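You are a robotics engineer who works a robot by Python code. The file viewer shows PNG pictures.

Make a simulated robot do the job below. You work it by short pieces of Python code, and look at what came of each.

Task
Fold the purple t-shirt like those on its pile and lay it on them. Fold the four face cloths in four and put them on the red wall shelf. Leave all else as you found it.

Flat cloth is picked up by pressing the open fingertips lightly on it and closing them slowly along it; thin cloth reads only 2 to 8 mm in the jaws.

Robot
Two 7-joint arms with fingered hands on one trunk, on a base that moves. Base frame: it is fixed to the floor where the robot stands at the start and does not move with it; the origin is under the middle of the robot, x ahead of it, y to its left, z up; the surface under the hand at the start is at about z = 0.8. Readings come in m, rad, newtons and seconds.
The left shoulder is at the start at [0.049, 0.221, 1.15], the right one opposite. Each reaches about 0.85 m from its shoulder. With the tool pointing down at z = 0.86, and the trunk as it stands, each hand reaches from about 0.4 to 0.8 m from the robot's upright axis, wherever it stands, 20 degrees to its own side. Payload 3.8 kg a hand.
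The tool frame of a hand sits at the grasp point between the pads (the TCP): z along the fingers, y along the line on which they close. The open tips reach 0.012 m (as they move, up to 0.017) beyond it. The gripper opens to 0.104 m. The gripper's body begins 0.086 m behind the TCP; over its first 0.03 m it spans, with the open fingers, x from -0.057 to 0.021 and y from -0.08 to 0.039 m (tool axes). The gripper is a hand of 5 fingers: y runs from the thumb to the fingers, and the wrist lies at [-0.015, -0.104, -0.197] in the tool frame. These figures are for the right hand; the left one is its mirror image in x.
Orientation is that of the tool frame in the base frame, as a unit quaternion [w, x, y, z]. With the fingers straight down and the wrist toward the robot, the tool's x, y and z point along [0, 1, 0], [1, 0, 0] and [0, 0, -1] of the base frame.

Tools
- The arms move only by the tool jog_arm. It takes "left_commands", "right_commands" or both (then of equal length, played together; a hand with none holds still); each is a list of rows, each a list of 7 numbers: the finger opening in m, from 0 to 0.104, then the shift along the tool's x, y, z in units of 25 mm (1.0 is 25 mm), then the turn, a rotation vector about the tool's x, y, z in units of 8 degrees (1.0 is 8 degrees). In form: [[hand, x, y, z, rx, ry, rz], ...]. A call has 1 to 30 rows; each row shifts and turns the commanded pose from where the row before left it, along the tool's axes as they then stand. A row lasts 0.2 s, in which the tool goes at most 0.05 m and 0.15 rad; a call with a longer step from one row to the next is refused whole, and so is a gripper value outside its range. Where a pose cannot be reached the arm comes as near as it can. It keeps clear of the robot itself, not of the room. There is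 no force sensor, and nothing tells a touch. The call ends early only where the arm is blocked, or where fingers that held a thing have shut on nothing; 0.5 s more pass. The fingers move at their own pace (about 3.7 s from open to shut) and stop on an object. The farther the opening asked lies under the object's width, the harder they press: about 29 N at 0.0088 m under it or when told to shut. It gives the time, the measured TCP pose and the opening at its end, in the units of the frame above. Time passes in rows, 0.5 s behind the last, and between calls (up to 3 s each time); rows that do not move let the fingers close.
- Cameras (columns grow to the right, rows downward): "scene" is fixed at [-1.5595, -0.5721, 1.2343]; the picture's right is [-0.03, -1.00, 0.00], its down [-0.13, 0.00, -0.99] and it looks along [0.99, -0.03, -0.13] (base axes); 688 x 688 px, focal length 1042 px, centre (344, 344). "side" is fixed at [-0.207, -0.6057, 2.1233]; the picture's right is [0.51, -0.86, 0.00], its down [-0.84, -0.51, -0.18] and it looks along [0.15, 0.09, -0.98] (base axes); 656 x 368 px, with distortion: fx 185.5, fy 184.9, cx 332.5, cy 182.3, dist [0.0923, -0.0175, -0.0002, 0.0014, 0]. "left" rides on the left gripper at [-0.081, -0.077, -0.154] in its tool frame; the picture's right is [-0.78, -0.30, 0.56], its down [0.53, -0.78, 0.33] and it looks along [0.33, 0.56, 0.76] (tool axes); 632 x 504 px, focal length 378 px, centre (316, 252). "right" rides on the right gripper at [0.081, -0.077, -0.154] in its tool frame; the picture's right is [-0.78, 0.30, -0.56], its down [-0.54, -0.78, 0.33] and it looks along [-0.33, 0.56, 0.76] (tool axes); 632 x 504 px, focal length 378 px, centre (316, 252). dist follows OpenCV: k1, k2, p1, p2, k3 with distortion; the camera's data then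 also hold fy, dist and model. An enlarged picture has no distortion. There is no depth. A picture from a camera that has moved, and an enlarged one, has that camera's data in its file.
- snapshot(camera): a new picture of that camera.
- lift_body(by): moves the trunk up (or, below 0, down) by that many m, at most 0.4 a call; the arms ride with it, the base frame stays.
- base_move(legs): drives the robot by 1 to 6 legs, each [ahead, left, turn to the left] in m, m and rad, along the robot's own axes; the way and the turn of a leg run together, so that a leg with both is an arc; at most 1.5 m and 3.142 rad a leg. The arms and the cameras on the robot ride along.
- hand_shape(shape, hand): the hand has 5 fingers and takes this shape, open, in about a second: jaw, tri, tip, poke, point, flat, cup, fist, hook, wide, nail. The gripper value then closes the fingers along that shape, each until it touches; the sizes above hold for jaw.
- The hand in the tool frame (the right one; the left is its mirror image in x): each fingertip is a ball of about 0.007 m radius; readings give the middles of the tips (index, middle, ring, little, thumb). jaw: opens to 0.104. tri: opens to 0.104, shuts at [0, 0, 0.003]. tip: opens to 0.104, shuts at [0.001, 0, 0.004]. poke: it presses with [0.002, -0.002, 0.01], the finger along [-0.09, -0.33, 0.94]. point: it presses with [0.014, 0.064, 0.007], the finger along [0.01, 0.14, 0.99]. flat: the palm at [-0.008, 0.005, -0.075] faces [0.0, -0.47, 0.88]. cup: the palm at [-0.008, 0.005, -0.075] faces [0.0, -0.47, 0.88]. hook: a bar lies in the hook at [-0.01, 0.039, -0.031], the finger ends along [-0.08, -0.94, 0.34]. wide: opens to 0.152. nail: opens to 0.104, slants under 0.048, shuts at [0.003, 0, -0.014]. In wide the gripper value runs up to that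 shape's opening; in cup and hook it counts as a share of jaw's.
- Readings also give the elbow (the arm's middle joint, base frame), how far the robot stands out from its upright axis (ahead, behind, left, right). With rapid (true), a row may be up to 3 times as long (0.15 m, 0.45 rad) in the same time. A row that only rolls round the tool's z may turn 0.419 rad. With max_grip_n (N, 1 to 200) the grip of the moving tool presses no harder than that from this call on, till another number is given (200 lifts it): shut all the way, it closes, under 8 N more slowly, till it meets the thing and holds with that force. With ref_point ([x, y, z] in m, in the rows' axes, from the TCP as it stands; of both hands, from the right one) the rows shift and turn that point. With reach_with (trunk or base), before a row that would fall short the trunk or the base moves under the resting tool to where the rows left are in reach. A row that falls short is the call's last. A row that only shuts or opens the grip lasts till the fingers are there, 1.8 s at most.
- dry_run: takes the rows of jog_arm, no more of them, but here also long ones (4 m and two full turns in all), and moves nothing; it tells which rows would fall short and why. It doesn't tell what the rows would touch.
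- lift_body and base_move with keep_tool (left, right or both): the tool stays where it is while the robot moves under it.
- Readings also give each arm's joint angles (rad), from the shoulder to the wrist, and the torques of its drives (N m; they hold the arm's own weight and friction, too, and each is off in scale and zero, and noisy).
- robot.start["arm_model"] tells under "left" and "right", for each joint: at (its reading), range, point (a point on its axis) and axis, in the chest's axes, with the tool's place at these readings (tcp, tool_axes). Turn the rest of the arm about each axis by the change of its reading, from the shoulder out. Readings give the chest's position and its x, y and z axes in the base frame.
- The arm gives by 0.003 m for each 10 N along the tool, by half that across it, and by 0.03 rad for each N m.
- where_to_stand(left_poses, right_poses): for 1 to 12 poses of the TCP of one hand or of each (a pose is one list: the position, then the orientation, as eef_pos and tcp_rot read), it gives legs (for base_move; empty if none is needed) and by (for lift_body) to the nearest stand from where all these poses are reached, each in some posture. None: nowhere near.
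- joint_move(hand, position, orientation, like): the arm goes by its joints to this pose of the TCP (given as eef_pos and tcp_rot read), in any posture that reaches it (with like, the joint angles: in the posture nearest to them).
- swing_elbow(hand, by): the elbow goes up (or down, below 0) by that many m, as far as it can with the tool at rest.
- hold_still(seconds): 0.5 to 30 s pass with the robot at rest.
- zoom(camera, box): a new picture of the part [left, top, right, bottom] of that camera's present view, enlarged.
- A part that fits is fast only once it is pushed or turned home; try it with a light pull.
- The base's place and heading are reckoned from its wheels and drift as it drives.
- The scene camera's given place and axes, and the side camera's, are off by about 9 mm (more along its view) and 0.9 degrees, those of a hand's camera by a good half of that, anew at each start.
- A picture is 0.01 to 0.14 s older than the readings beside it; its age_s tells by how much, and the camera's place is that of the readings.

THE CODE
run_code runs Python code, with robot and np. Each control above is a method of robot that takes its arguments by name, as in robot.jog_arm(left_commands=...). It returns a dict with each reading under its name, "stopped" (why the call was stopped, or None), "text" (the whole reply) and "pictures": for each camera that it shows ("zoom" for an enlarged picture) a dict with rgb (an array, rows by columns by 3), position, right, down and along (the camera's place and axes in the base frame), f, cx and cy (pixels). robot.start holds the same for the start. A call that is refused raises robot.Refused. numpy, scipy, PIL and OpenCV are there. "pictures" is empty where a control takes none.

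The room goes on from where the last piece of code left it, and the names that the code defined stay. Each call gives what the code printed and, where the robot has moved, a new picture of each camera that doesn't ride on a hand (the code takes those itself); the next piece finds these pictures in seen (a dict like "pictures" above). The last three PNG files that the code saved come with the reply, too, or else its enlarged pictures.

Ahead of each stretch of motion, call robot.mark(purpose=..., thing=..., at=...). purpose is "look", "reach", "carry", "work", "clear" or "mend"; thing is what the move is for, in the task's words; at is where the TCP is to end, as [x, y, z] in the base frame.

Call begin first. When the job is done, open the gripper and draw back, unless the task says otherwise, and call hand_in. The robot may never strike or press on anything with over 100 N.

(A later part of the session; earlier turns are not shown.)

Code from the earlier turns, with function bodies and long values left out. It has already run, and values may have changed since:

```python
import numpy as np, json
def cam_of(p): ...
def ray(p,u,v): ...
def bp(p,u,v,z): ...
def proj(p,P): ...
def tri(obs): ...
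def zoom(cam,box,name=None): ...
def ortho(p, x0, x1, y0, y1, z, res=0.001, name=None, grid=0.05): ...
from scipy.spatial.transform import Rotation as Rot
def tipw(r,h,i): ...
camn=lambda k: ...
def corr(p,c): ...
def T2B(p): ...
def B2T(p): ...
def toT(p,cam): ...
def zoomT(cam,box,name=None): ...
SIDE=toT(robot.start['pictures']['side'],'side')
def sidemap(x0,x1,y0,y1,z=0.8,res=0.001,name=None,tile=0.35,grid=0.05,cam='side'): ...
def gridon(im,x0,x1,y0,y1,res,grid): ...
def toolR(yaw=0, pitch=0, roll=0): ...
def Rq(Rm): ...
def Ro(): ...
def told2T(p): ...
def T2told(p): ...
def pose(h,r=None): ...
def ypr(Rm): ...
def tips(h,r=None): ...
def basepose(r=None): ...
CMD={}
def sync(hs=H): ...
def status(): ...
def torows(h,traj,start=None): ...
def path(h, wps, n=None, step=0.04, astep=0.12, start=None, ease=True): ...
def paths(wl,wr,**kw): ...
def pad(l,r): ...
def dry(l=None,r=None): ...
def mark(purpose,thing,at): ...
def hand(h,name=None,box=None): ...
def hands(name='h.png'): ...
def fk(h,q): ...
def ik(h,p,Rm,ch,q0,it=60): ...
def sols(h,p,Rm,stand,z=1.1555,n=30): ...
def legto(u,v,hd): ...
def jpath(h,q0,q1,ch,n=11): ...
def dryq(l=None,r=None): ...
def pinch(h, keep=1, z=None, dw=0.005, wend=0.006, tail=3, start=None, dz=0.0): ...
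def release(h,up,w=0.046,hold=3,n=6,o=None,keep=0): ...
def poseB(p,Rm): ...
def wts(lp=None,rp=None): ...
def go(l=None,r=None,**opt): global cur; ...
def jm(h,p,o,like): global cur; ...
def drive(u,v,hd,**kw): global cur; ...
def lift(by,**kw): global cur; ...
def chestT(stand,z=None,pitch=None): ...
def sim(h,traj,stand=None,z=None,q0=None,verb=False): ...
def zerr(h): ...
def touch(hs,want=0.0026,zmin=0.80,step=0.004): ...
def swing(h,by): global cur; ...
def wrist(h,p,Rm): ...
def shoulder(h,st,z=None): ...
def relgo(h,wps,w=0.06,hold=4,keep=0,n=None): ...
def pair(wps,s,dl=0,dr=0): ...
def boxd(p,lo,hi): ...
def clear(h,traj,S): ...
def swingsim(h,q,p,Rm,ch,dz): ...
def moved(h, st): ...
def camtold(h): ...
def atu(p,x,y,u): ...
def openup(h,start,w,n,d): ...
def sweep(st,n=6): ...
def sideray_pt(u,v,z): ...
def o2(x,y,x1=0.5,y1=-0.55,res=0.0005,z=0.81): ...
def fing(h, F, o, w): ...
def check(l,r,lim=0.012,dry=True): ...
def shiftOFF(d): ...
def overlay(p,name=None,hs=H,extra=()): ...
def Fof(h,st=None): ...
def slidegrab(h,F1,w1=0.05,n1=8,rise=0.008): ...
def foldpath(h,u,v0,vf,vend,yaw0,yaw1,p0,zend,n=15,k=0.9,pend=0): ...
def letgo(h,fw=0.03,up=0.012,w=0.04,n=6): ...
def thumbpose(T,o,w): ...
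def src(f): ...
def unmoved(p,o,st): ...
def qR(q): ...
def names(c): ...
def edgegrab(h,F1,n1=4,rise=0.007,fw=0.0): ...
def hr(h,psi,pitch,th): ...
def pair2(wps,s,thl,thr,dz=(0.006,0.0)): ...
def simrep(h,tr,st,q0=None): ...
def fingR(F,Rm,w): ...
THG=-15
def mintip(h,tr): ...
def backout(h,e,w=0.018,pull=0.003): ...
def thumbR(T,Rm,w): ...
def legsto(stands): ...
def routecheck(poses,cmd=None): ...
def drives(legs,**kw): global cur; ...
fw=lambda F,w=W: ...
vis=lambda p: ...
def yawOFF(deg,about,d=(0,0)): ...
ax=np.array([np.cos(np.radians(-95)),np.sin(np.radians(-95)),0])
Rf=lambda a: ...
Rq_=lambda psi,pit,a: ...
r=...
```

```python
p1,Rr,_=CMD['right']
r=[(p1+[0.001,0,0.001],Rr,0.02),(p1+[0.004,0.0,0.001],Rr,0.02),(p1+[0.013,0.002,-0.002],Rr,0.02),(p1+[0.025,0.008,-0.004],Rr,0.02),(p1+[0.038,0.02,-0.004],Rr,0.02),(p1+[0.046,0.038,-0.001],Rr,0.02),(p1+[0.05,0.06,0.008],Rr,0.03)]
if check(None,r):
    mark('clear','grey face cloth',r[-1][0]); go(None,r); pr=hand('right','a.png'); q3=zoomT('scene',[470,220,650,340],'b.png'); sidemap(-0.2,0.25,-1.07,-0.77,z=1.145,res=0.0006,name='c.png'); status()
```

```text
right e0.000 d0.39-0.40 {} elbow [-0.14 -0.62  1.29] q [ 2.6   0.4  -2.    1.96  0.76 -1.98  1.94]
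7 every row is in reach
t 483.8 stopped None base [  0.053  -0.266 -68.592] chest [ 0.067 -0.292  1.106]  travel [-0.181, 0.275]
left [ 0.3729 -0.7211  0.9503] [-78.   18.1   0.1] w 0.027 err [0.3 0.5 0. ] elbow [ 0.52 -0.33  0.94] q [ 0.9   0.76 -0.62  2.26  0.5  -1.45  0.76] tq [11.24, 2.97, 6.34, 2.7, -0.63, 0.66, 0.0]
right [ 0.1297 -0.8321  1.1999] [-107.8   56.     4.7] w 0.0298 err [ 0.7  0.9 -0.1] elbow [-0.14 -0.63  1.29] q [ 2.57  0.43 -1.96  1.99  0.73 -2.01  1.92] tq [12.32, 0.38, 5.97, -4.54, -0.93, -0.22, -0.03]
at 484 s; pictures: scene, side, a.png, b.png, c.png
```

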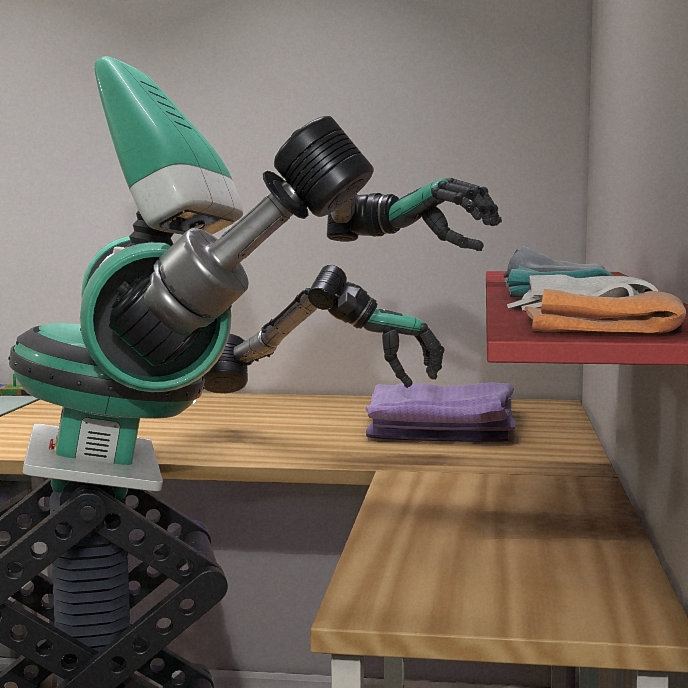

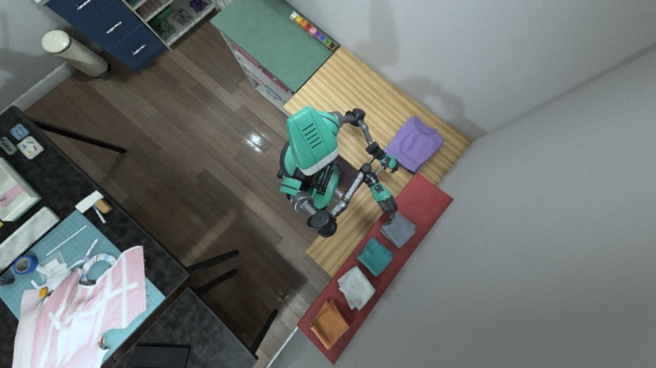

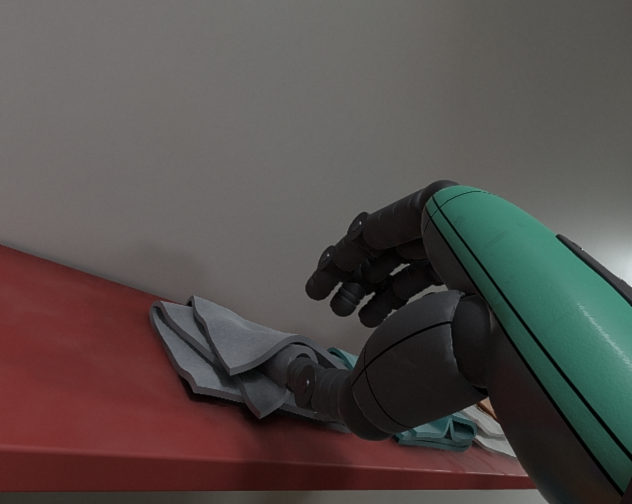

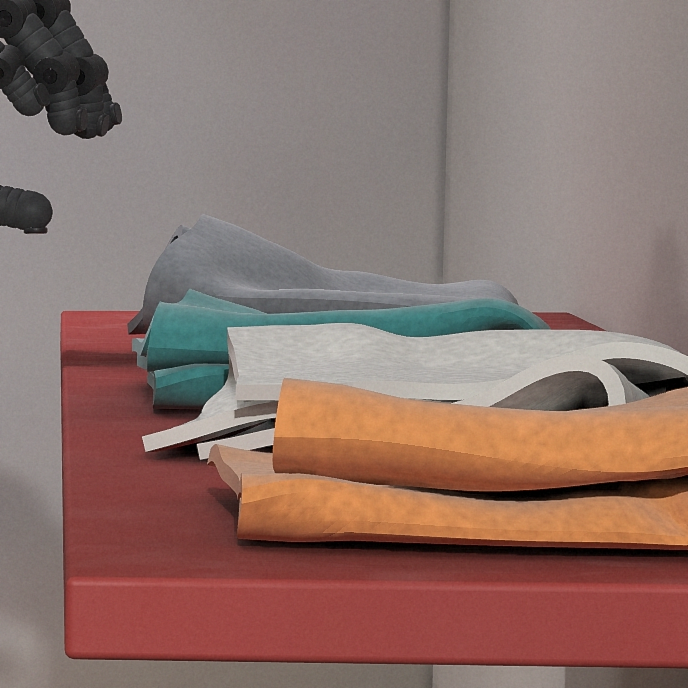

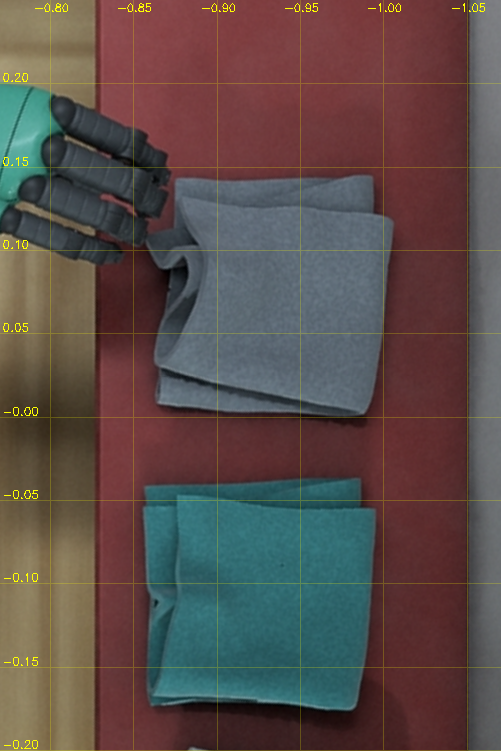

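```python
pr=hand('right','a.png',[140,280,380,440]); c_=proj(SIDE,np.array([0.085,-0.88,1.15])); q1=zoomT('side',[c_[0]-16,c_[1]-11,c_[0]+16,c_[1]+11],'b.png'); q3=zoomT('scene',[490,235,550,295],'c.png')
```

```text
at 484 s; pictures: a.png, b.png, c.png
```

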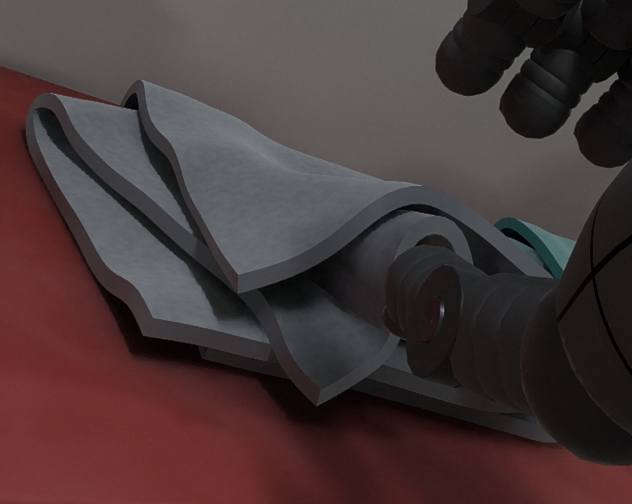

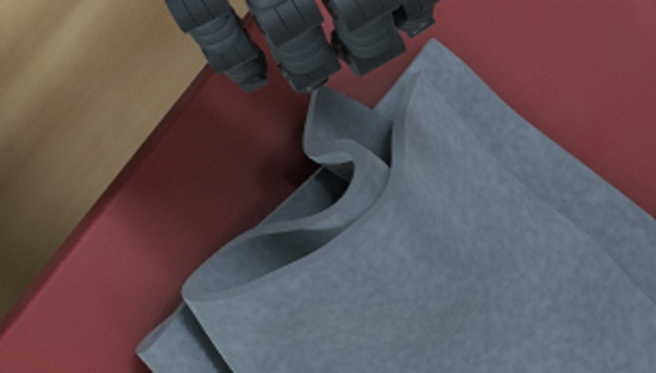

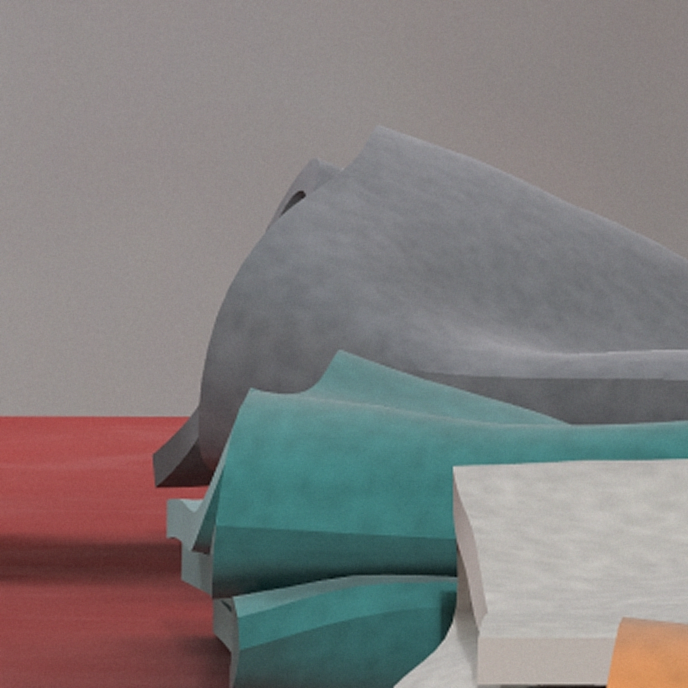

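```python
print(tri([(pr,320,400),(q1,315,90),(q3,155,470)]))
def idx(I,Rm,w): return (np.array(I,float)-Rm@np.array([0.006,0.007+w/2,0.004]),Rm,w)
for psi,th,pit in [(-90,-15,30),(-80,-15,30),(-75,-12,32),(-70,-15,30)]:
    Rm=hr('right',psi,pit,th)
    r=path('right',[idx((0.108,-0.858,1.175),Rm,0.055),idx((0.105,-0.863,1.139),Rm,0.055),idx((0.143,-0.864,1.139),Rm,0.055)])
    print(psi,th,pit); check(None,r); print(mintip('right',r[-1:]).round(3))
```

```text
(array([ 0.10692651, -0.85863688,  1.13730039]), [array([-5. , -8.6]), array([-4.2,  1.3]), array([-7.5,  3.2])])
-90 -15 30
right e0.000 d0.38-0.41 {} elbow [-0.15 -0.64  1.27] q [ 2.5   0.47 -1.9   1.89  1.04 -1.79  1.57]
10 every row is in reach
[[[ 0.143 -0.864  1.139]
  [ 0.127 -0.862  1.143]
  [ 0.111 -0.859  1.15 ]
  [ 0.137 -0.802  1.106]]]
-80 -15 30
right e0.000 d0.36-0.39 {} elbow [-0.19 -0.64  1.26] q [ 2.48  0.62 -1.86  2.01  0.97 -1.66  1.47]
10 every row is in reach
[[[ 0.143 -0.864  1.139]
  [ 0.126 -0.865  1.143]
  [ 0.111 -0.864  1.15 ]
  [ 0.127 -0.804  1.106]]]
-75 -12 32
right e0.000 d0.34-0.39 {} elbow [-0.22 -0.65  1.23] q [ 2.42  0.74 -1.8   2.11  0.87 -1.57  1.42]
11 every row is in reach
[[[ 0.143 -0.864  1.139]
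  [ 0.126 -0.866  1.142]
  [ 0.11  -0.868  1.149]
  [ 0.122 -0.807  1.104]]]
-70 -15 30
right e0.000 d0.34-0.39 {} elbow [-0.23 -0.65  1.23] q [ 2.4   0.77 -1.77  2.1   0.89 -1.53  1.32]
11 every row is in reach
[[[ 0.143 -0.864  1.139]
  [ 0.127 -0.868  1.143]
  [ 0.111 -0.87   1.15 ]
  [ 0.117 -0.808  1.106]]]
at 484 s; pictures: scene, side
```

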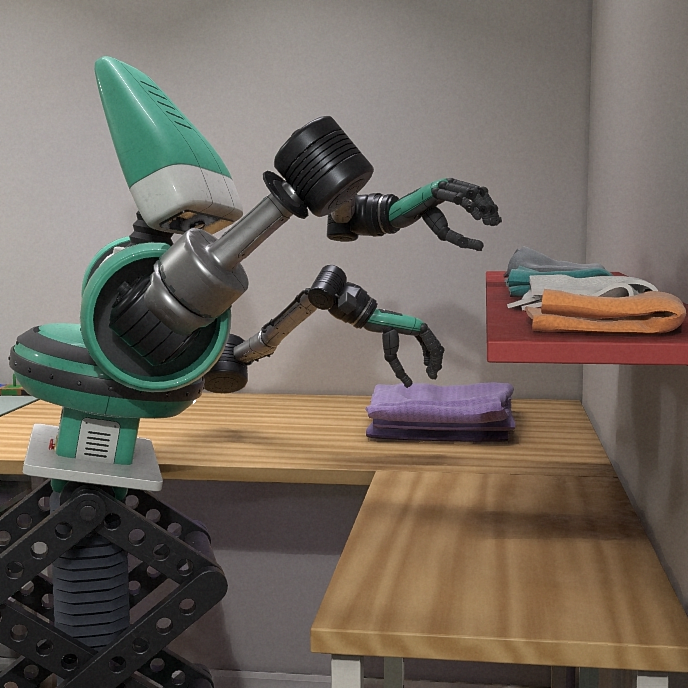

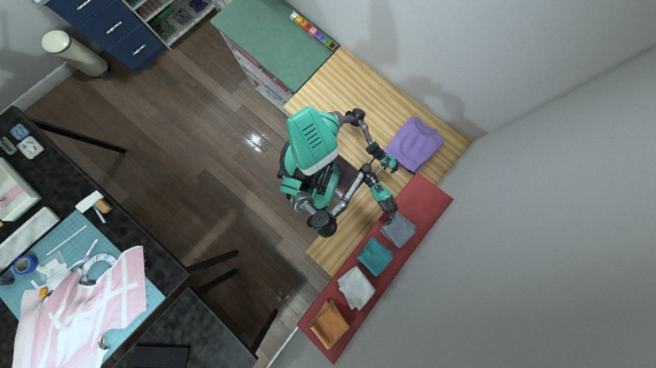

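```python
RI=hr('right',-88,30,-15)
r=path('right',[idx((0.112,-0.852,1.185),hr('right',-90,38,-15),0.055),idx((0.103,-0.861,1.155),RI,0.055)],n=7)
if check(None,r):
    mark('mend','grey face cloth',r[-1][0]); go(None,r); status()
    pr=hand('right',None,[180,170,420,370]); overlay(pr,'a.png',hs=('right',),extra=[(0.103,-0.863,1.138)]); q3=zoomT('scene',[470,230,550,310]); overlay(q3,'b.png',hs=('right',))
    c_=proj(SIDE,np.array([0.085,-0.87,1.15])); q1=zoomT('side',[c_[0]-16,c_[1]-11,c_[0]+16,c_[1]+11]); overlay(q1,'c.png',hs=('right',))
```

```text
right e0.000 d0.38-0.39 {} elbow [-0.2  -0.63  1.27] q [ 2.56  0.63 -1.89  2.02  1.04 -1.76  1.5 ]
7 every row is in reach
t 485.6 stopped None base [  0.053  -0.266 -68.592] chest [ 0.067 -0.293  1.106]  travel [-0.181, 0.275]
left [ 0.3728 -0.7216  0.9501] [-78.1  18.   -0. ] w 0.027 err [ 0.2 -0.1 -0.2] elbow [ 0.52 -0.33  0.94] q [ 0.9   0.77 -0.62  2.26  0.5  -1.45  0.76] tq [11.17, 2.06, 6.33, 2.47, -0.7, 0.7, -0.03]
right [ 0.0975 -0.829   1.1418] [-95.7  30.9 -13.2] w 0.0533 err [ 0.4 -0.4 -0.6] elbow [-0.2  -0.64  1.27] q [ 2.54  0.65 -1.87  2.04  1.02 -1.78  1.5 ] tq [11.95, -0.66, 7.14, -4.28, -1.0, -0.24, 0.01]
at 486 s; pictures: scene, side, a.png, b.png, c.png
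```

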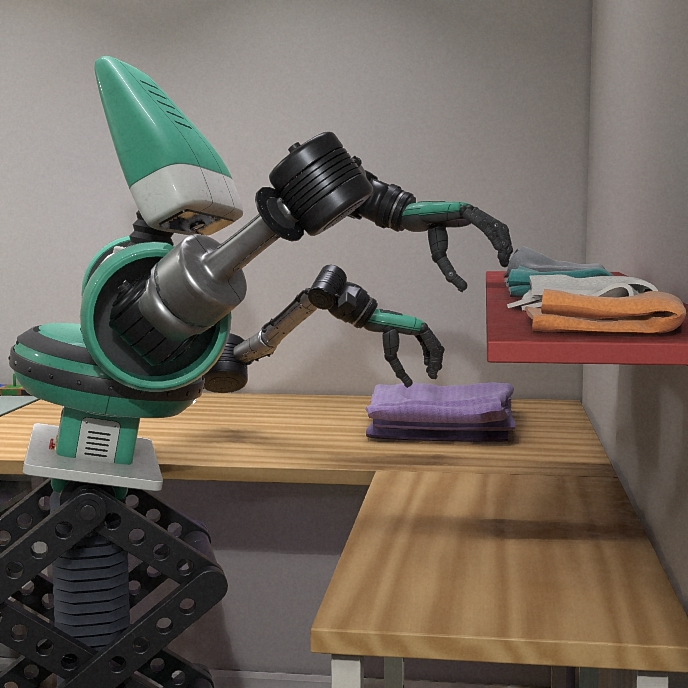

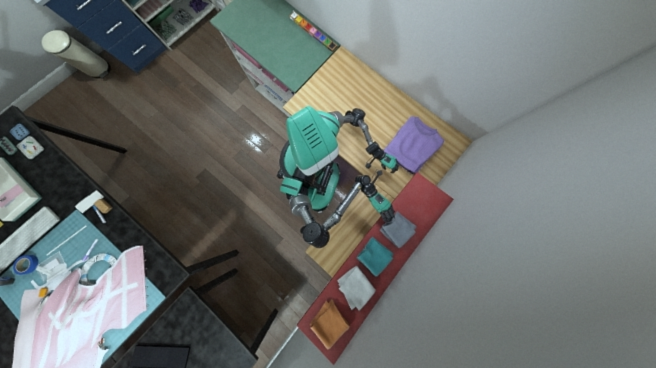

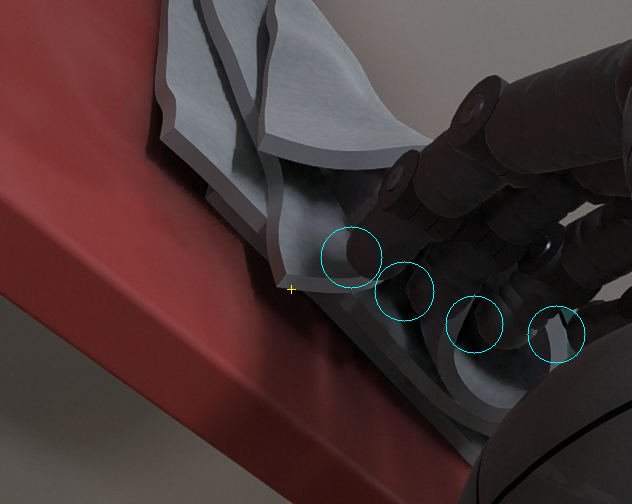

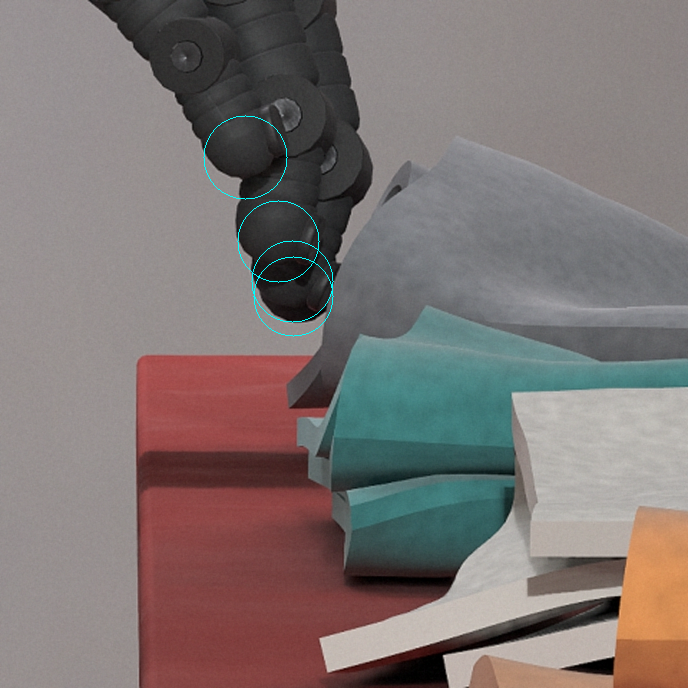

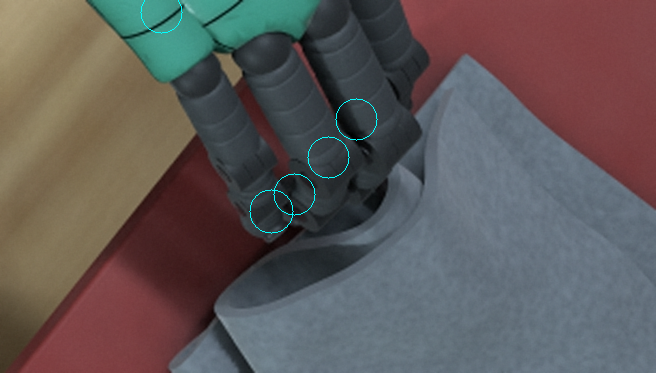

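```python
r=path('right',[idx((0.101,-0.866,1.135),RI,0.055)],n=3)
mark('mend','grey face cloth',(0.135,-0.835,1.122)); go(None,r); touch(['right'],zmin=1.10,step=0.0025,want=0.0016)
pr=hand('right','a.png',[180,170,420,370])
p0=CMD['right'][0]
r=path('right',[(p0+[0.035,-0.002,0],None,None)],n=7)
go(None,r); status(); pr=hand('right','b.png'); q3=zoomT('scene',[470,230,550,310],'c.png')
```

```text
touch [('right', np.float64(1.1202), np.float64(2.8))]
t 489.7 stopped None base [  0.053  -0.266 -68.592] chest [ 0.066 -0.292  1.107]  travel [-0.181, 0.275]
left [ 0.3725 -0.7208  0.9506] [-78.1  18.1  -0.1] w 0.027 err [-0.1  0.7  0.3] elbow [ 0.52 -0.33  0.94] q [ 0.9   0.77 -0.62  2.26  0.5  -1.45  0.76] tq [10.73, 2.96, 6.46, 2.55, -0.67, 0.75, -0.05]
right [ 0.1296 -0.8353  1.1207] [-96.   31.4 -12.9] w 0.0542 err [-0.5  0.3  3.3] elbow [-0.17 -0.65  1.26] q [ 2.47  0.55 -1.89  1.96  0.99 -1.78  1.56] tq [9.17, -0.82, 5.21, -2.78, 0.07, 0.48, -0.07]
at 490 s; pictures: scene, side, a.png, b.png, c.png
```

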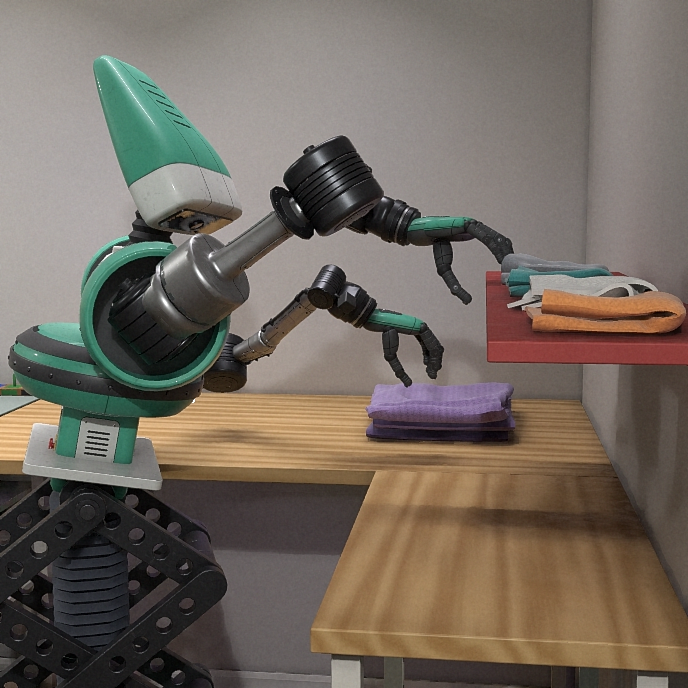

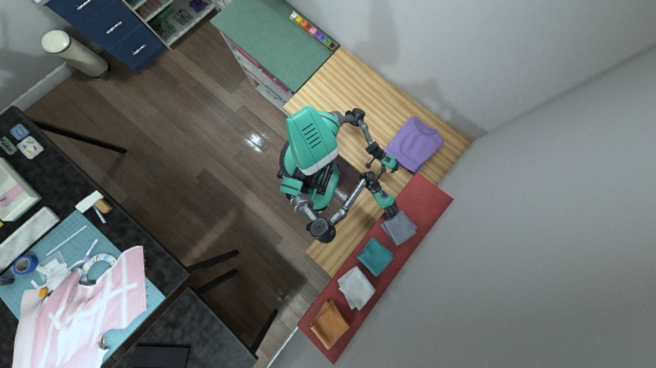

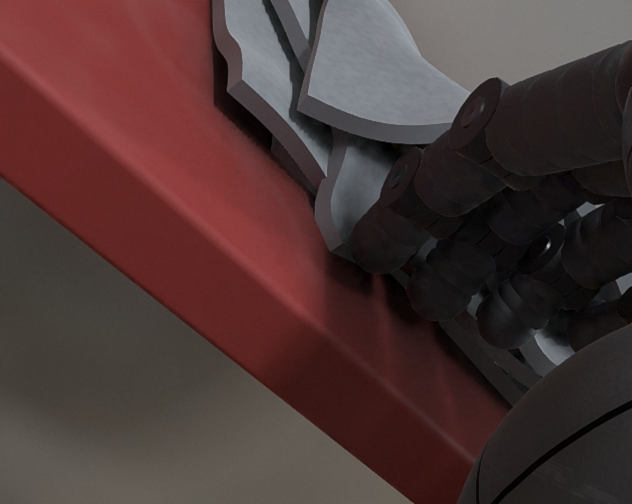

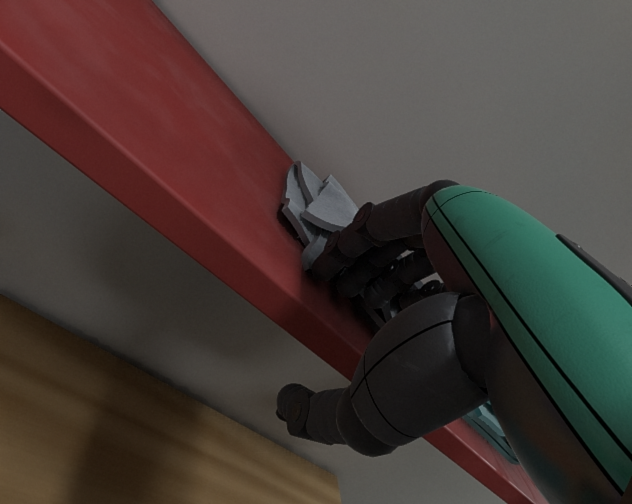

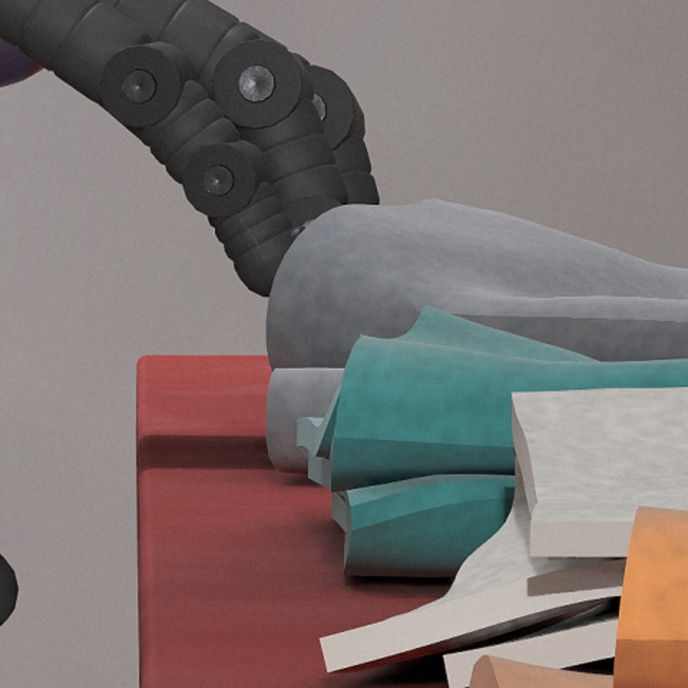

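```python
status()
sidemap(-0.2,0.25,-1.07,-0.77,z=1.145,res=0.0006,name='a.png')
zoomT('scene',[470,220,650,340],'b.png')
hand('right','c.png',None)
```

```text
t 489.7 stopped None base [  0.053  -0.266 -68.592] chest [ 0.066 -0.292  1.107]  travel [-0.181, 0.275]
left [ 0.3725 -0.7208  0.9506] [-78.1  18.1  -0.1] w 0.027 err [-0.1  0.7  0.3] elbow [ 0.52 -0.33  0.94] q [ 0.9   0.77 -0.62  2.26  0.5  -1.45  0.76] tq [10.73, 2.96, 6.46, 2.55, -0.67, 0.75, -0.05]
right [ 0.1296 -0.8353  1.1207] [-96.   31.4 -12.9] w 0.0542 err [-0.5  0.3  3.3] elbow [-0.17 -0.65  1.26] q [ 2.47  0.55 -1.89  1.96  0.99 -1.78  1.56] tq [9.17, -0.82, 5.21, -2.78, 0.07, 0.48, -0.07]
at 491 s; pictures: a.png, b.png, c.png
```

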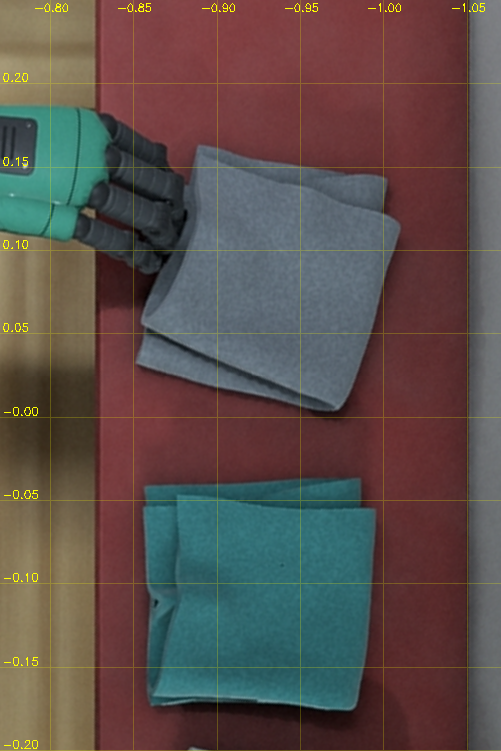

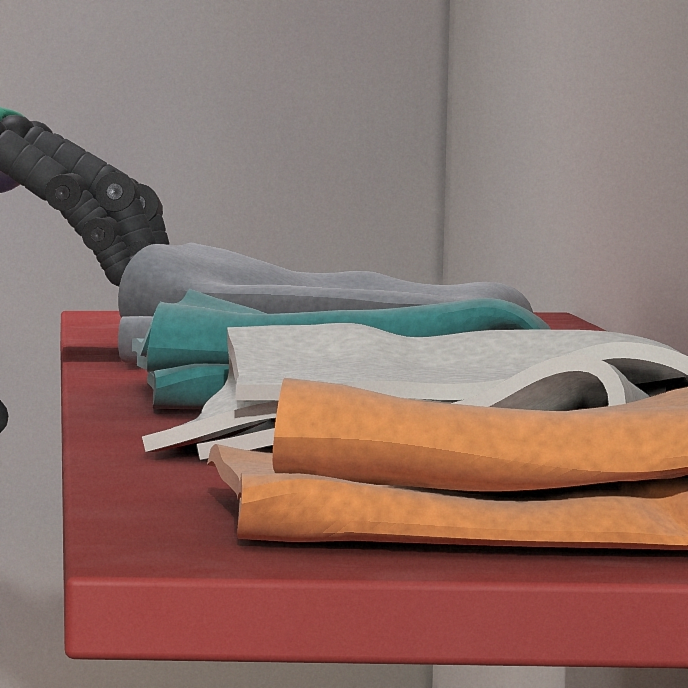

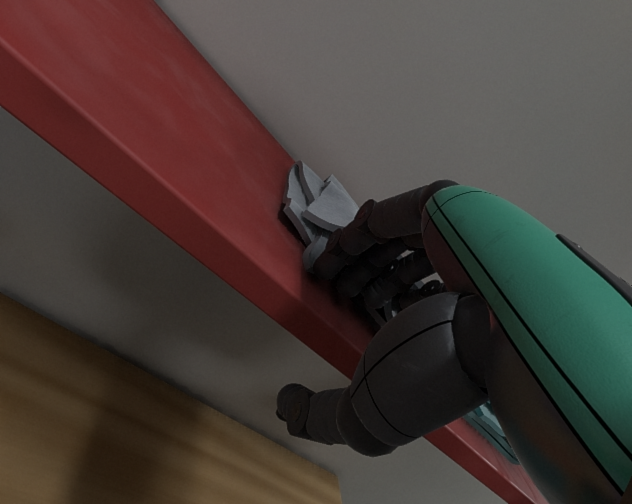

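```python
import inspect
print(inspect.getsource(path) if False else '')
print(np.round(tips('right'),3))
p,Rm,w=CMD['right']
print(p,w)
mark('clear','grey face cloth',[0.13,-0.775,1.16])
r=path('right',[(p+np.array([0,0.002,0.008]),None,None),(p+np.array([0,0.03,0.02]),None,None),(p+np.array([0,0.06,0.04]),None,None)],step=0.012)
print(len(r)); print(check(None,r))
```

```text
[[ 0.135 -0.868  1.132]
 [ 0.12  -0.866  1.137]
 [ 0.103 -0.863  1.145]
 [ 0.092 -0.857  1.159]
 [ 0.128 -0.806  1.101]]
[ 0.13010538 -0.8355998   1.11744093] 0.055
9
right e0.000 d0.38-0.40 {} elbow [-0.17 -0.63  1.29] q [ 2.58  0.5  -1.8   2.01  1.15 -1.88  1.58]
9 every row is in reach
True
at 491 s; pictures: scene, side
```

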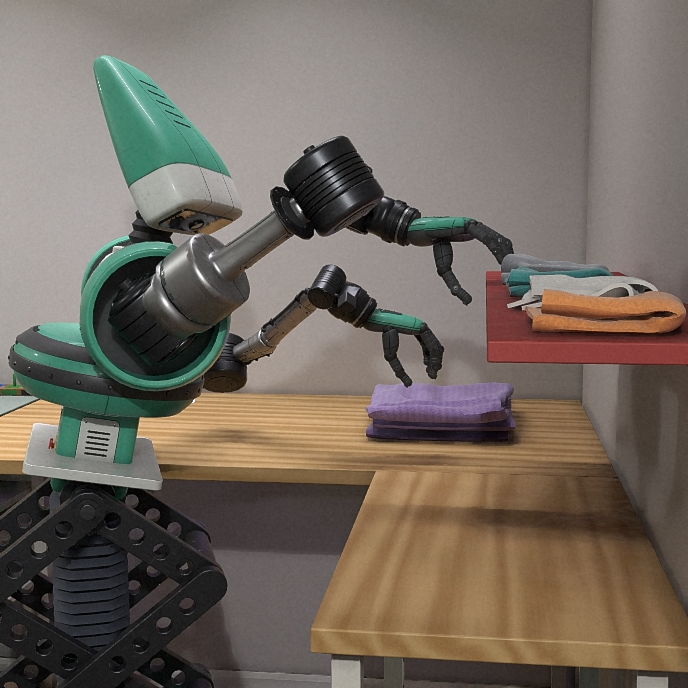

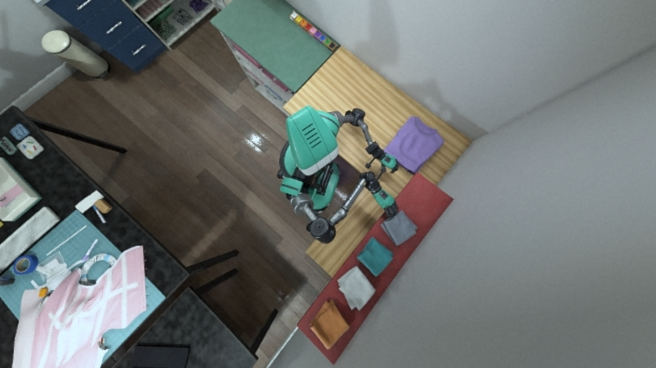

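```python
go(None,r)
sidemap(-0.2,0.25,-1.07,-0.77,z=1.145,res=0.0006,name='a.png')
zoomT('scene',[470,220,650,340],'b.png')
hand('right','c.png',None)
```

```text
at 493 s; pictures: scene, side, a.png, b.png, c.png
```

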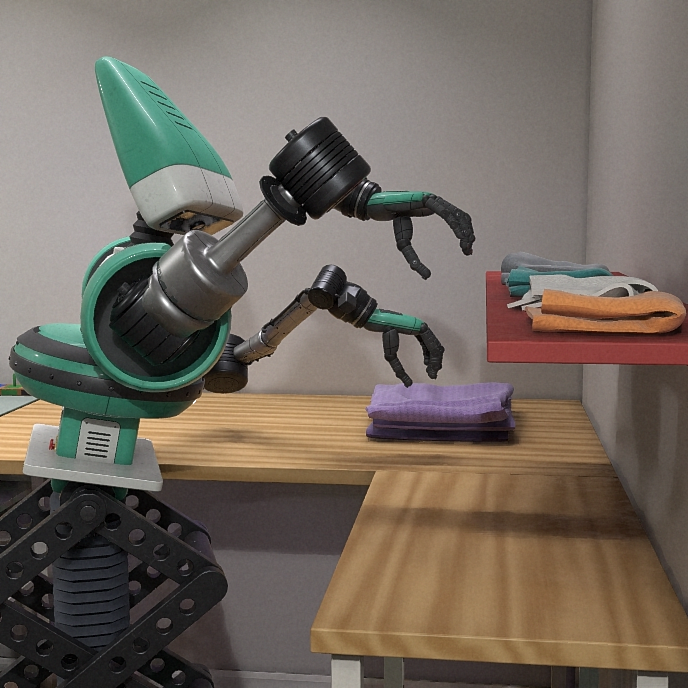

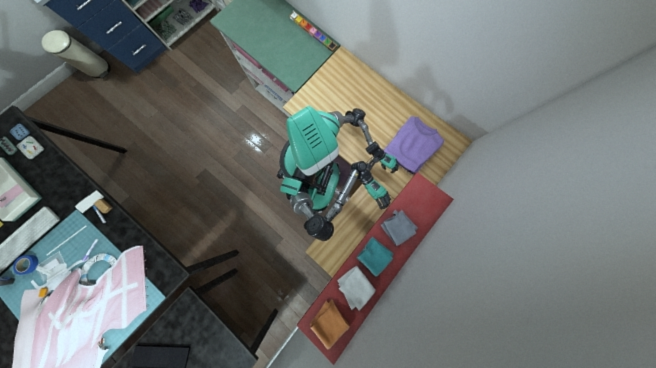

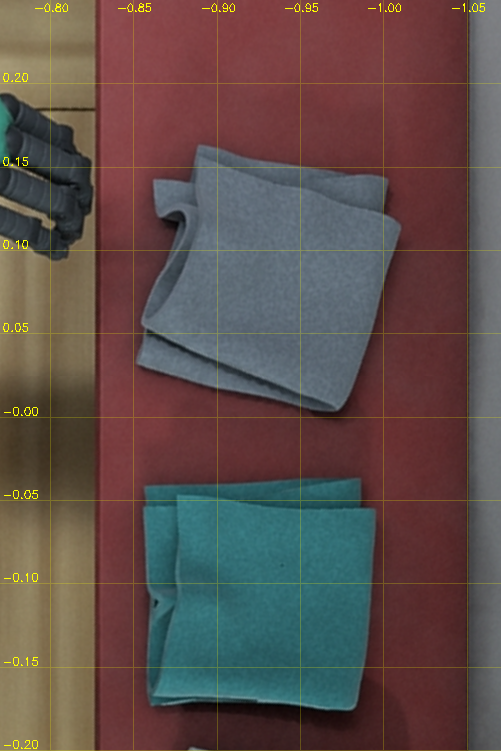

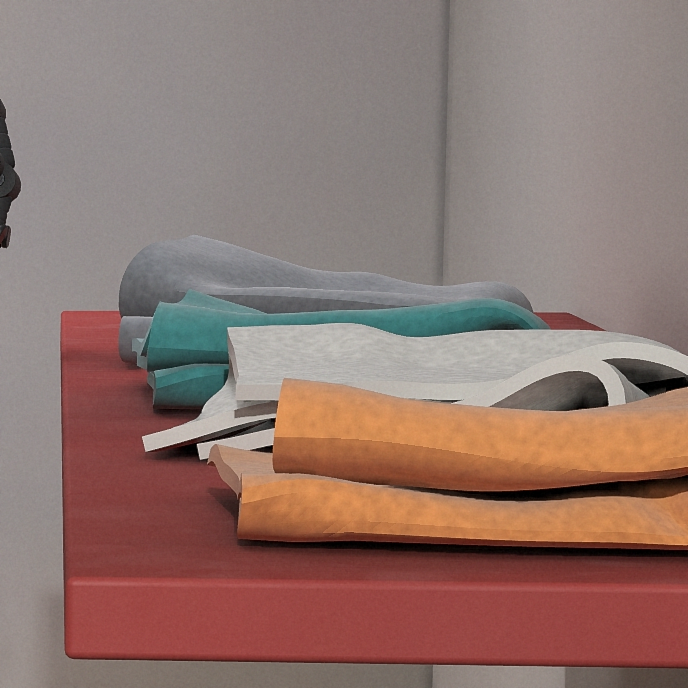

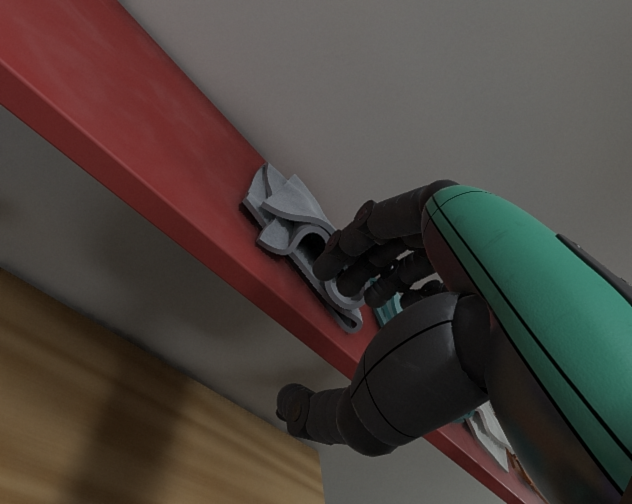

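```python
hand('right','c.png',[220,150,400,345])
sidemap(-0.02,0.19,-1.03,-0.82,z=1.145,res=0.0003,name='a.png')
hand('left','d.png',None)
```

```text
at 493 s; pictures: c.png, a.png, d.png
```

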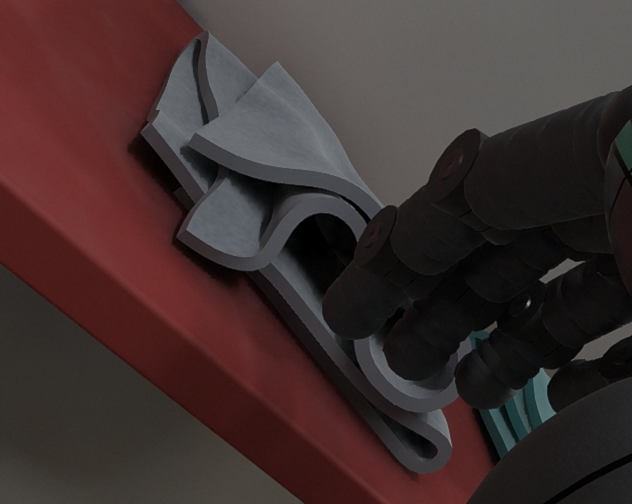

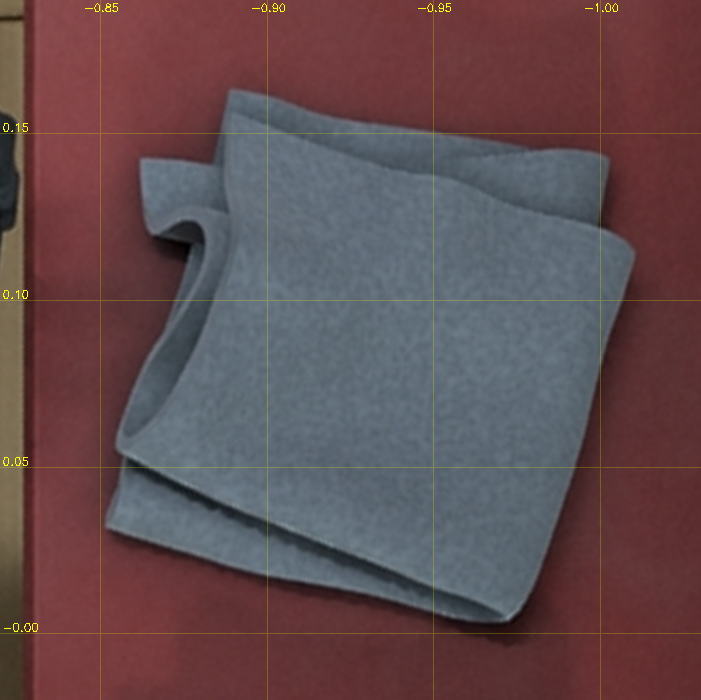

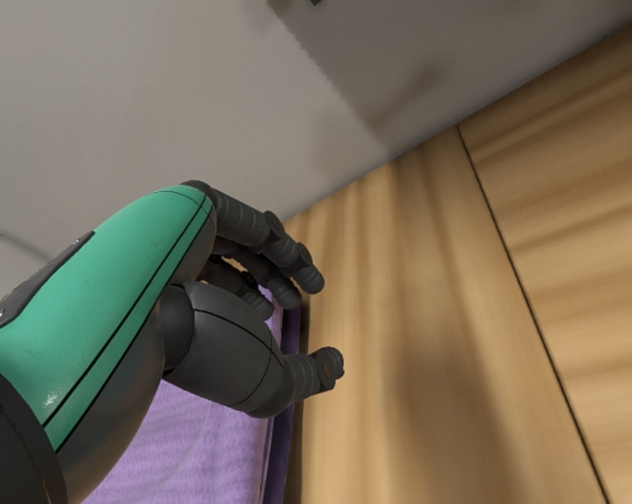

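```python
status()
```

```text
t 492.9 stopped None base [  0.053  -0.266 -68.592] chest [ 0.067 -0.293  1.105]  travel [-0.181, 0.275]
left [ 0.3728 -0.7215  0.9502] [-78.2  18.   -0. ] w 0.027 err [ 0.2  0.  -0.1] elbow [ 0.52 -0.33  0.94] q [ 0.9   0.76 -0.61  2.26  0.5  -1.45  0.76] tq [11.16, 2.6, 6.18, 2.39, -0.69, 0.71, -0.02]
right [ 0.1303 -0.7753  1.1577] [-95.7  30.9 -13.1] w 0.0539 err [0.2 0.3 0.3] elbow [-0.17 -0.63  1.29] q [ 2.57  0.52 -1.78  2.03  1.14 -1.9   1.57] tq [10.95, -0.17, 6.43, -4.88, -0.98, -0.24, -0.07]
at 493 s; pictures: none, as the robot has not moved
```

```python
def idxh(h,I,Rm,w):
    s=-1 if h=='left' else 1
    return (np.array(I,float)-Rm@np.array([s*0.006,0.007+w/2,0.004]),Rm,w)
def parts(h,ps):
    p,Rm,w=ps; s=-1 if h=='left' else 1
    L={'index':[0.006,0.007+w/2,0.004],'middle':[-0.011,0.007+w/2,0.004],'ring':[-0.0275,0.008+w/2,0],'little':[-0.043,0.01+w*0.45,-0.016],'thumb':[0,-0.008-w/2,0.002],'cam':[0.081,-0.077,-0.154],'wrist':[-0.015,-0.104,-0.197]}
    print(h,'tcp',np.round(p,3),{k:np.round(p+Rm@(np.array(v)*[s,1,1]),3).tolist() for k,v in L.items()})
RRg=hr('right',-50,27,-6); wRg=0.085
RLg=hr('left',-106,30,-20); wLg=0.07
IRg=np.array([0.066,-0.874,1.150]); ILg=np.array([0.134,-0.868,1.136])
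pRg=idxh('right',IRg,RRg,wRg); pLg=idxh('left',ILg,RLg,wLg)
parts('right',pRg); parts('left',pLg)
pLe=idxh('left',[0.168,-0.879,1.131],RLg,wLg); parts('left',pLe)
up=np.array([0,0,1.0])
wl=[(np.array([0.31,-0.715,1.06]),hr('left',-90,24,-8),wLg),(np.array([0.22,-0.755,1.15]),hr('left',-102,29,-17),wLg),(pLg[0]+[0.008,0.02,0.03],RLg,wLg),(pLg[0]+0.010*up,RLg,wLg)]
wr=[(np.array([0.06,-0.795,1.18]),hr('right',-62,28,-9),wRg),(pRg[0]+0.04*up,RRg,wRg),(pRg[0]+0.012*up,RRg,wRg)]
l,r=paths(wl,wr,step=0.04)
print(len(l)); check(l,r)
for a,b in zip(l,r):
    cl=a[0]+a[1]@[-0.081,-0.077,-0.154]; cr=b[0]+b[1]@[0.081,-0.077,-0.154]
    il=a[0]+a[1]@[-0.006,0.042,0.004]
    print(np.round(a[0],3),np.round(b[0],3),'cams',round(np.linalg.norm(cl-cr),3),'Lidx',np.round(il,3))
```

```text
right tcp [ 0.032 -0.842  1.132] {'index': [0.066, -0.874, 1.15], 'middle': [0.053, -0.884, 1.152], 'ring': [0.039, -0.893, 1.157], 'little': [0.022, -0.894, 1.172], 'thumb': [0.004, -0.809, 1.107], 'cam': [0.02, -0.677, 1.226], 'wrist': [-0.081, -0.699, 1.26]}
left tcp [ 0.149 -0.831  1.12 ] {'index': [0.134, -0.868, 1.136], 'middle': [0.15, -0.87, 1.141], 'ring': [0.165, -0.87, 1.15], 'little': [0.177, -0.861, 1.167], 'thumb': [0.16, -0.797, 1.097], 'cam': [0.06, -0.676, 1.183], 'wrist': [0.149, -0.639, 1.233]}
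left tcp [ 0.183 -0.842  1.115] {'index': [0.168, -0.879, 1.131], 'middle': [0.184, -0.881, 1.136], 'ring': [0.199, -0.881, 1.145], 'little': [0.211, -0.872, 1.162], 'thumb': [0.194, -0.808, 1.092], 'cam': [0.094, -0.687, 1.178], 'wrist': [0.183, -0.65, 1.228]}
13
left e0.000 d0.31-0.44 {} elbow [ 0.4  -0.51  1.07] q [ 1.63  0.13 -1.01  1.77  0.44 -1.49  0.61]
right e0.000 d0.32-0.38 {} elbow [-0.36 -0.58  1.14] q [ 2.3   1.36 -1.56  2.17  1.29 -1.04  0.62]
13 every row is in reach
[ 0.365 -0.719  0.967] [ 0.124 -0.776  1.161] cams 0.153 Lidx [ 0.367 -0.761  0.976]
[ 0.355 -0.717  0.987] [ 0.117 -0.776  1.165] cams 0.144 Lidx [ 0.356 -0.758  0.998]
[ 0.342 -0.716  1.011] [ 0.108 -0.777  1.169] cams 0.134 Lidx [ 0.341 -0.757  1.022]
[ 0.326 -0.715  1.038] [ 0.099 -0.779  1.173] cams 0.124 Lidx [ 0.322 -0.756  1.05 ]
[ 0.307 -0.715  1.064] [ 0.088 -0.782  1.176] cams 0.115 Lidx [ 0.301 -0.755  1.077]
[ 0.284 -0.721  1.096] [ 0.077 -0.787  1.179] cams 0.101 Lidx [ 0.276 -0.76   1.11 ]
[ 0.259 -0.732  1.127] [ 0.067 -0.791  1.18 ] cams 0.087 Lidx [ 0.249 -0.771  1.142]
[ 0.233 -0.747  1.147] [ 0.056 -0.798  1.18 ] cams 0.08 Lidx [ 0.221 -0.785  1.162]
[ 0.207 -0.763  1.15 ] [ 0.045 -0.816  1.178] cams 0.085 Lidx [ 0.194 -0.801  1.166]
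[ 0.181 -0.784  1.15 ] [ 0.036 -0.834  1.176] cams 0.084 Lidx [ 0.167 -0.821  1.166]
[ 0.162 -0.804  1.15 ] [ 0.032 -0.842  1.172] cams 0.078 Lidx [ 0.147 -0.841  1.166]
[ 0.153 -0.82   1.145] [ 0.032 -0.842  1.16 ] cams 0.065 Lidx [ 0.138 -0.856  1.161]
[ 0.149 -0.831  1.13 ] [ 0.032 -0.842  1.144] cams 0.06 Lidx [ 0.134 -0.868  1.146]
at 493 s; pictures: scene, side
```

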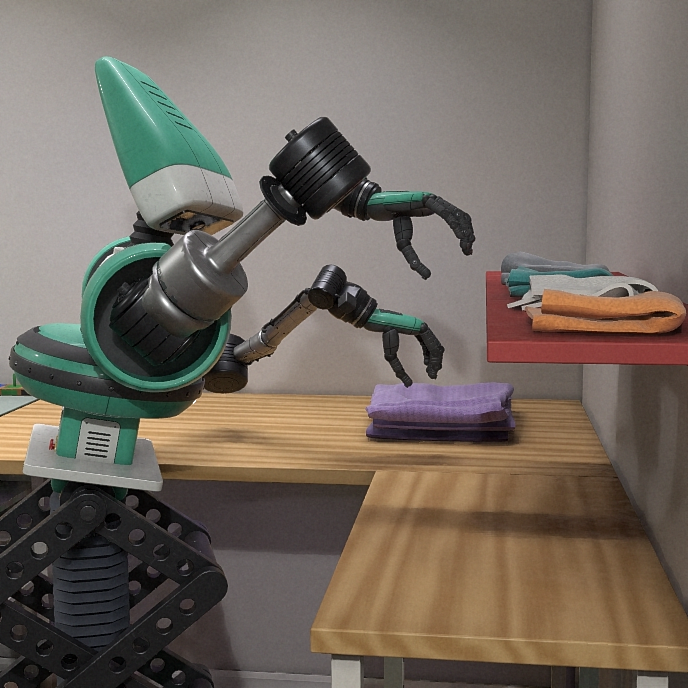

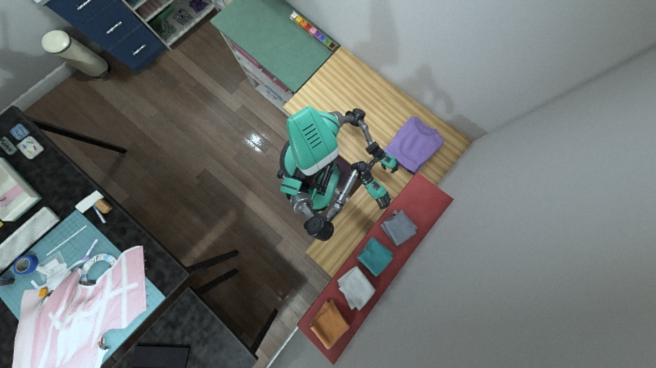

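```python
RRg=hr('right',-45,27,-6); wRg=0.09
RLg=hr('left',-114,30,-18); wLg=0.075
IRg=np.array([0.066,-0.874,1.150]); ILg=np.array([0.135,-0.871,1.136])
pRg=idxh('right',IRg,RRg,wRg); pLg=idxh('left',ILg,RLg,wLg)
parts('right',pRg); parts('left',pLg)
wl=[(np.array([0.32,-0.715,1.06]),hr('left',-94,24,-8),wLg),(np.array([0.235,-0.755,1.15]),hr('left',-110,29,-16),wLg),(pLg[0]+[0.010,0.02,0.032],RLg,wLg),(pLg[0]+0.012*up,RLg,wLg)]
wr=[(np.array([0.055,-0.795,1.18]),hr('right',-56,28,-9),wRg),(pRg[0]+0.045*up,RRg,wRg),(pRg[0]+0.032*up,RRg,wRg)]
l,r=paths(wl,wr,step=0.04)
print(len(l),min(np.linalg.norm((a[0]+a[1]@[-0.081,-0.077,-0.154])-(b[0]+b[1]@[0.081,-0.077,-0.154])) for a,b in zip(l,r)))
if check(l,r):
    mark('mend','grey face cloth',pLg[0].tolist())
    go(l,r); status()
    print(np.round(tips('left'),3)); print(np.round(tips('right'),3))
    sidemap(-0.05,0.25,-1.04,-0.77,z=1.145,res=0.00045,name='a.png')
    hand('left','c.png',[200,130,460,340]); hand('right','d.png',[180,130,440,340])
```

```text
right tcp [ 0.028 -0.844  1.13 ] {'index': [0.066, -0.874, 1.15], 'middle': [0.053, -0.885, 1.152], 'ring': [0.041, -0.895, 1.157], 'little': [0.024, -0.898, 1.172], 'thumb': [-0.005, -0.811, 1.105], 'cam': [0.001, -0.68, 1.224], 'wrist': [-0.097, -0.711, 1.259]}
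left tcp [ 0.156 -0.835  1.119] {'index': [0.135, -0.871, 1.136], 'middle': [0.151, -0.875, 1.141], 'ring': [0.166, -0.878, 1.149], 'little': [0.179, -0.871, 1.165], 'thumb': [0.172, -0.8, 1.094], 'cam': [0.094, -0.668, 1.185], 'wrist': [0.189, -0.646, 1.233]}
13 0.10385005898376003
left e0.000 d0.31-0.44 {} elbow [ 0.42 -0.5   1.05] q [ 1.56  0.19 -0.92  1.78  0.56 -1.35  0.46]
right e0.000 d0.32-0.38 {} elbow [-0.36 -0.58  1.14] q [ 2.31  1.36 -1.52  2.1   1.43 -1.01  0.45]
13 every row is in reach
t 496.1 stopped None base [  0.053  -0.266 -68.592] chest [ 0.067 -0.292  1.106]  travel [-0.181, 0.275]
left [ 0.1555 -0.8345  1.1307] [-104.8   31.3   15.5] w 0.0763 err [-0.4  0.6  0. ] elbow [ 0.42 -0.51  1.06] q [ 1.57  0.19 -0.94  1.79  0.56 -1.35  0.48] tq [13.83, -0.63, 7.36, 1.47, -0.81, 0.86, 0.01]
right [ 0.0281 -0.844   1.1635] [-47.9  27.1  -5.7] w 0.0883 err [ 0.2 -0.4  1. ] elbow [-0.36 -0.58  1.15] q [ 2.44  1.38 -1.66  2.11  1.45 -0.99  0.45] tq [8.5, -5.32, 7.52, -2.7, -0.54, 0.89, 0.0]
[[ 0.134 -0.87   1.148]
 [ 0.15  -0.874  1.153]
 [ 0.166 -0.876  1.161]
 [ 0.178 -0.875  1.177]
 [ 0.172 -0.801  1.106]]
[[ 0.066 -0.874  1.183]
 [ 0.053 -0.886  1.185]
 [ 0.041 -0.896  1.19 ]
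 [ 0.025 -0.899  1.206]
 [-0.004 -0.812  1.137]]
at 496 s; pictures: scene, side, a.png, c.png, d.png
```

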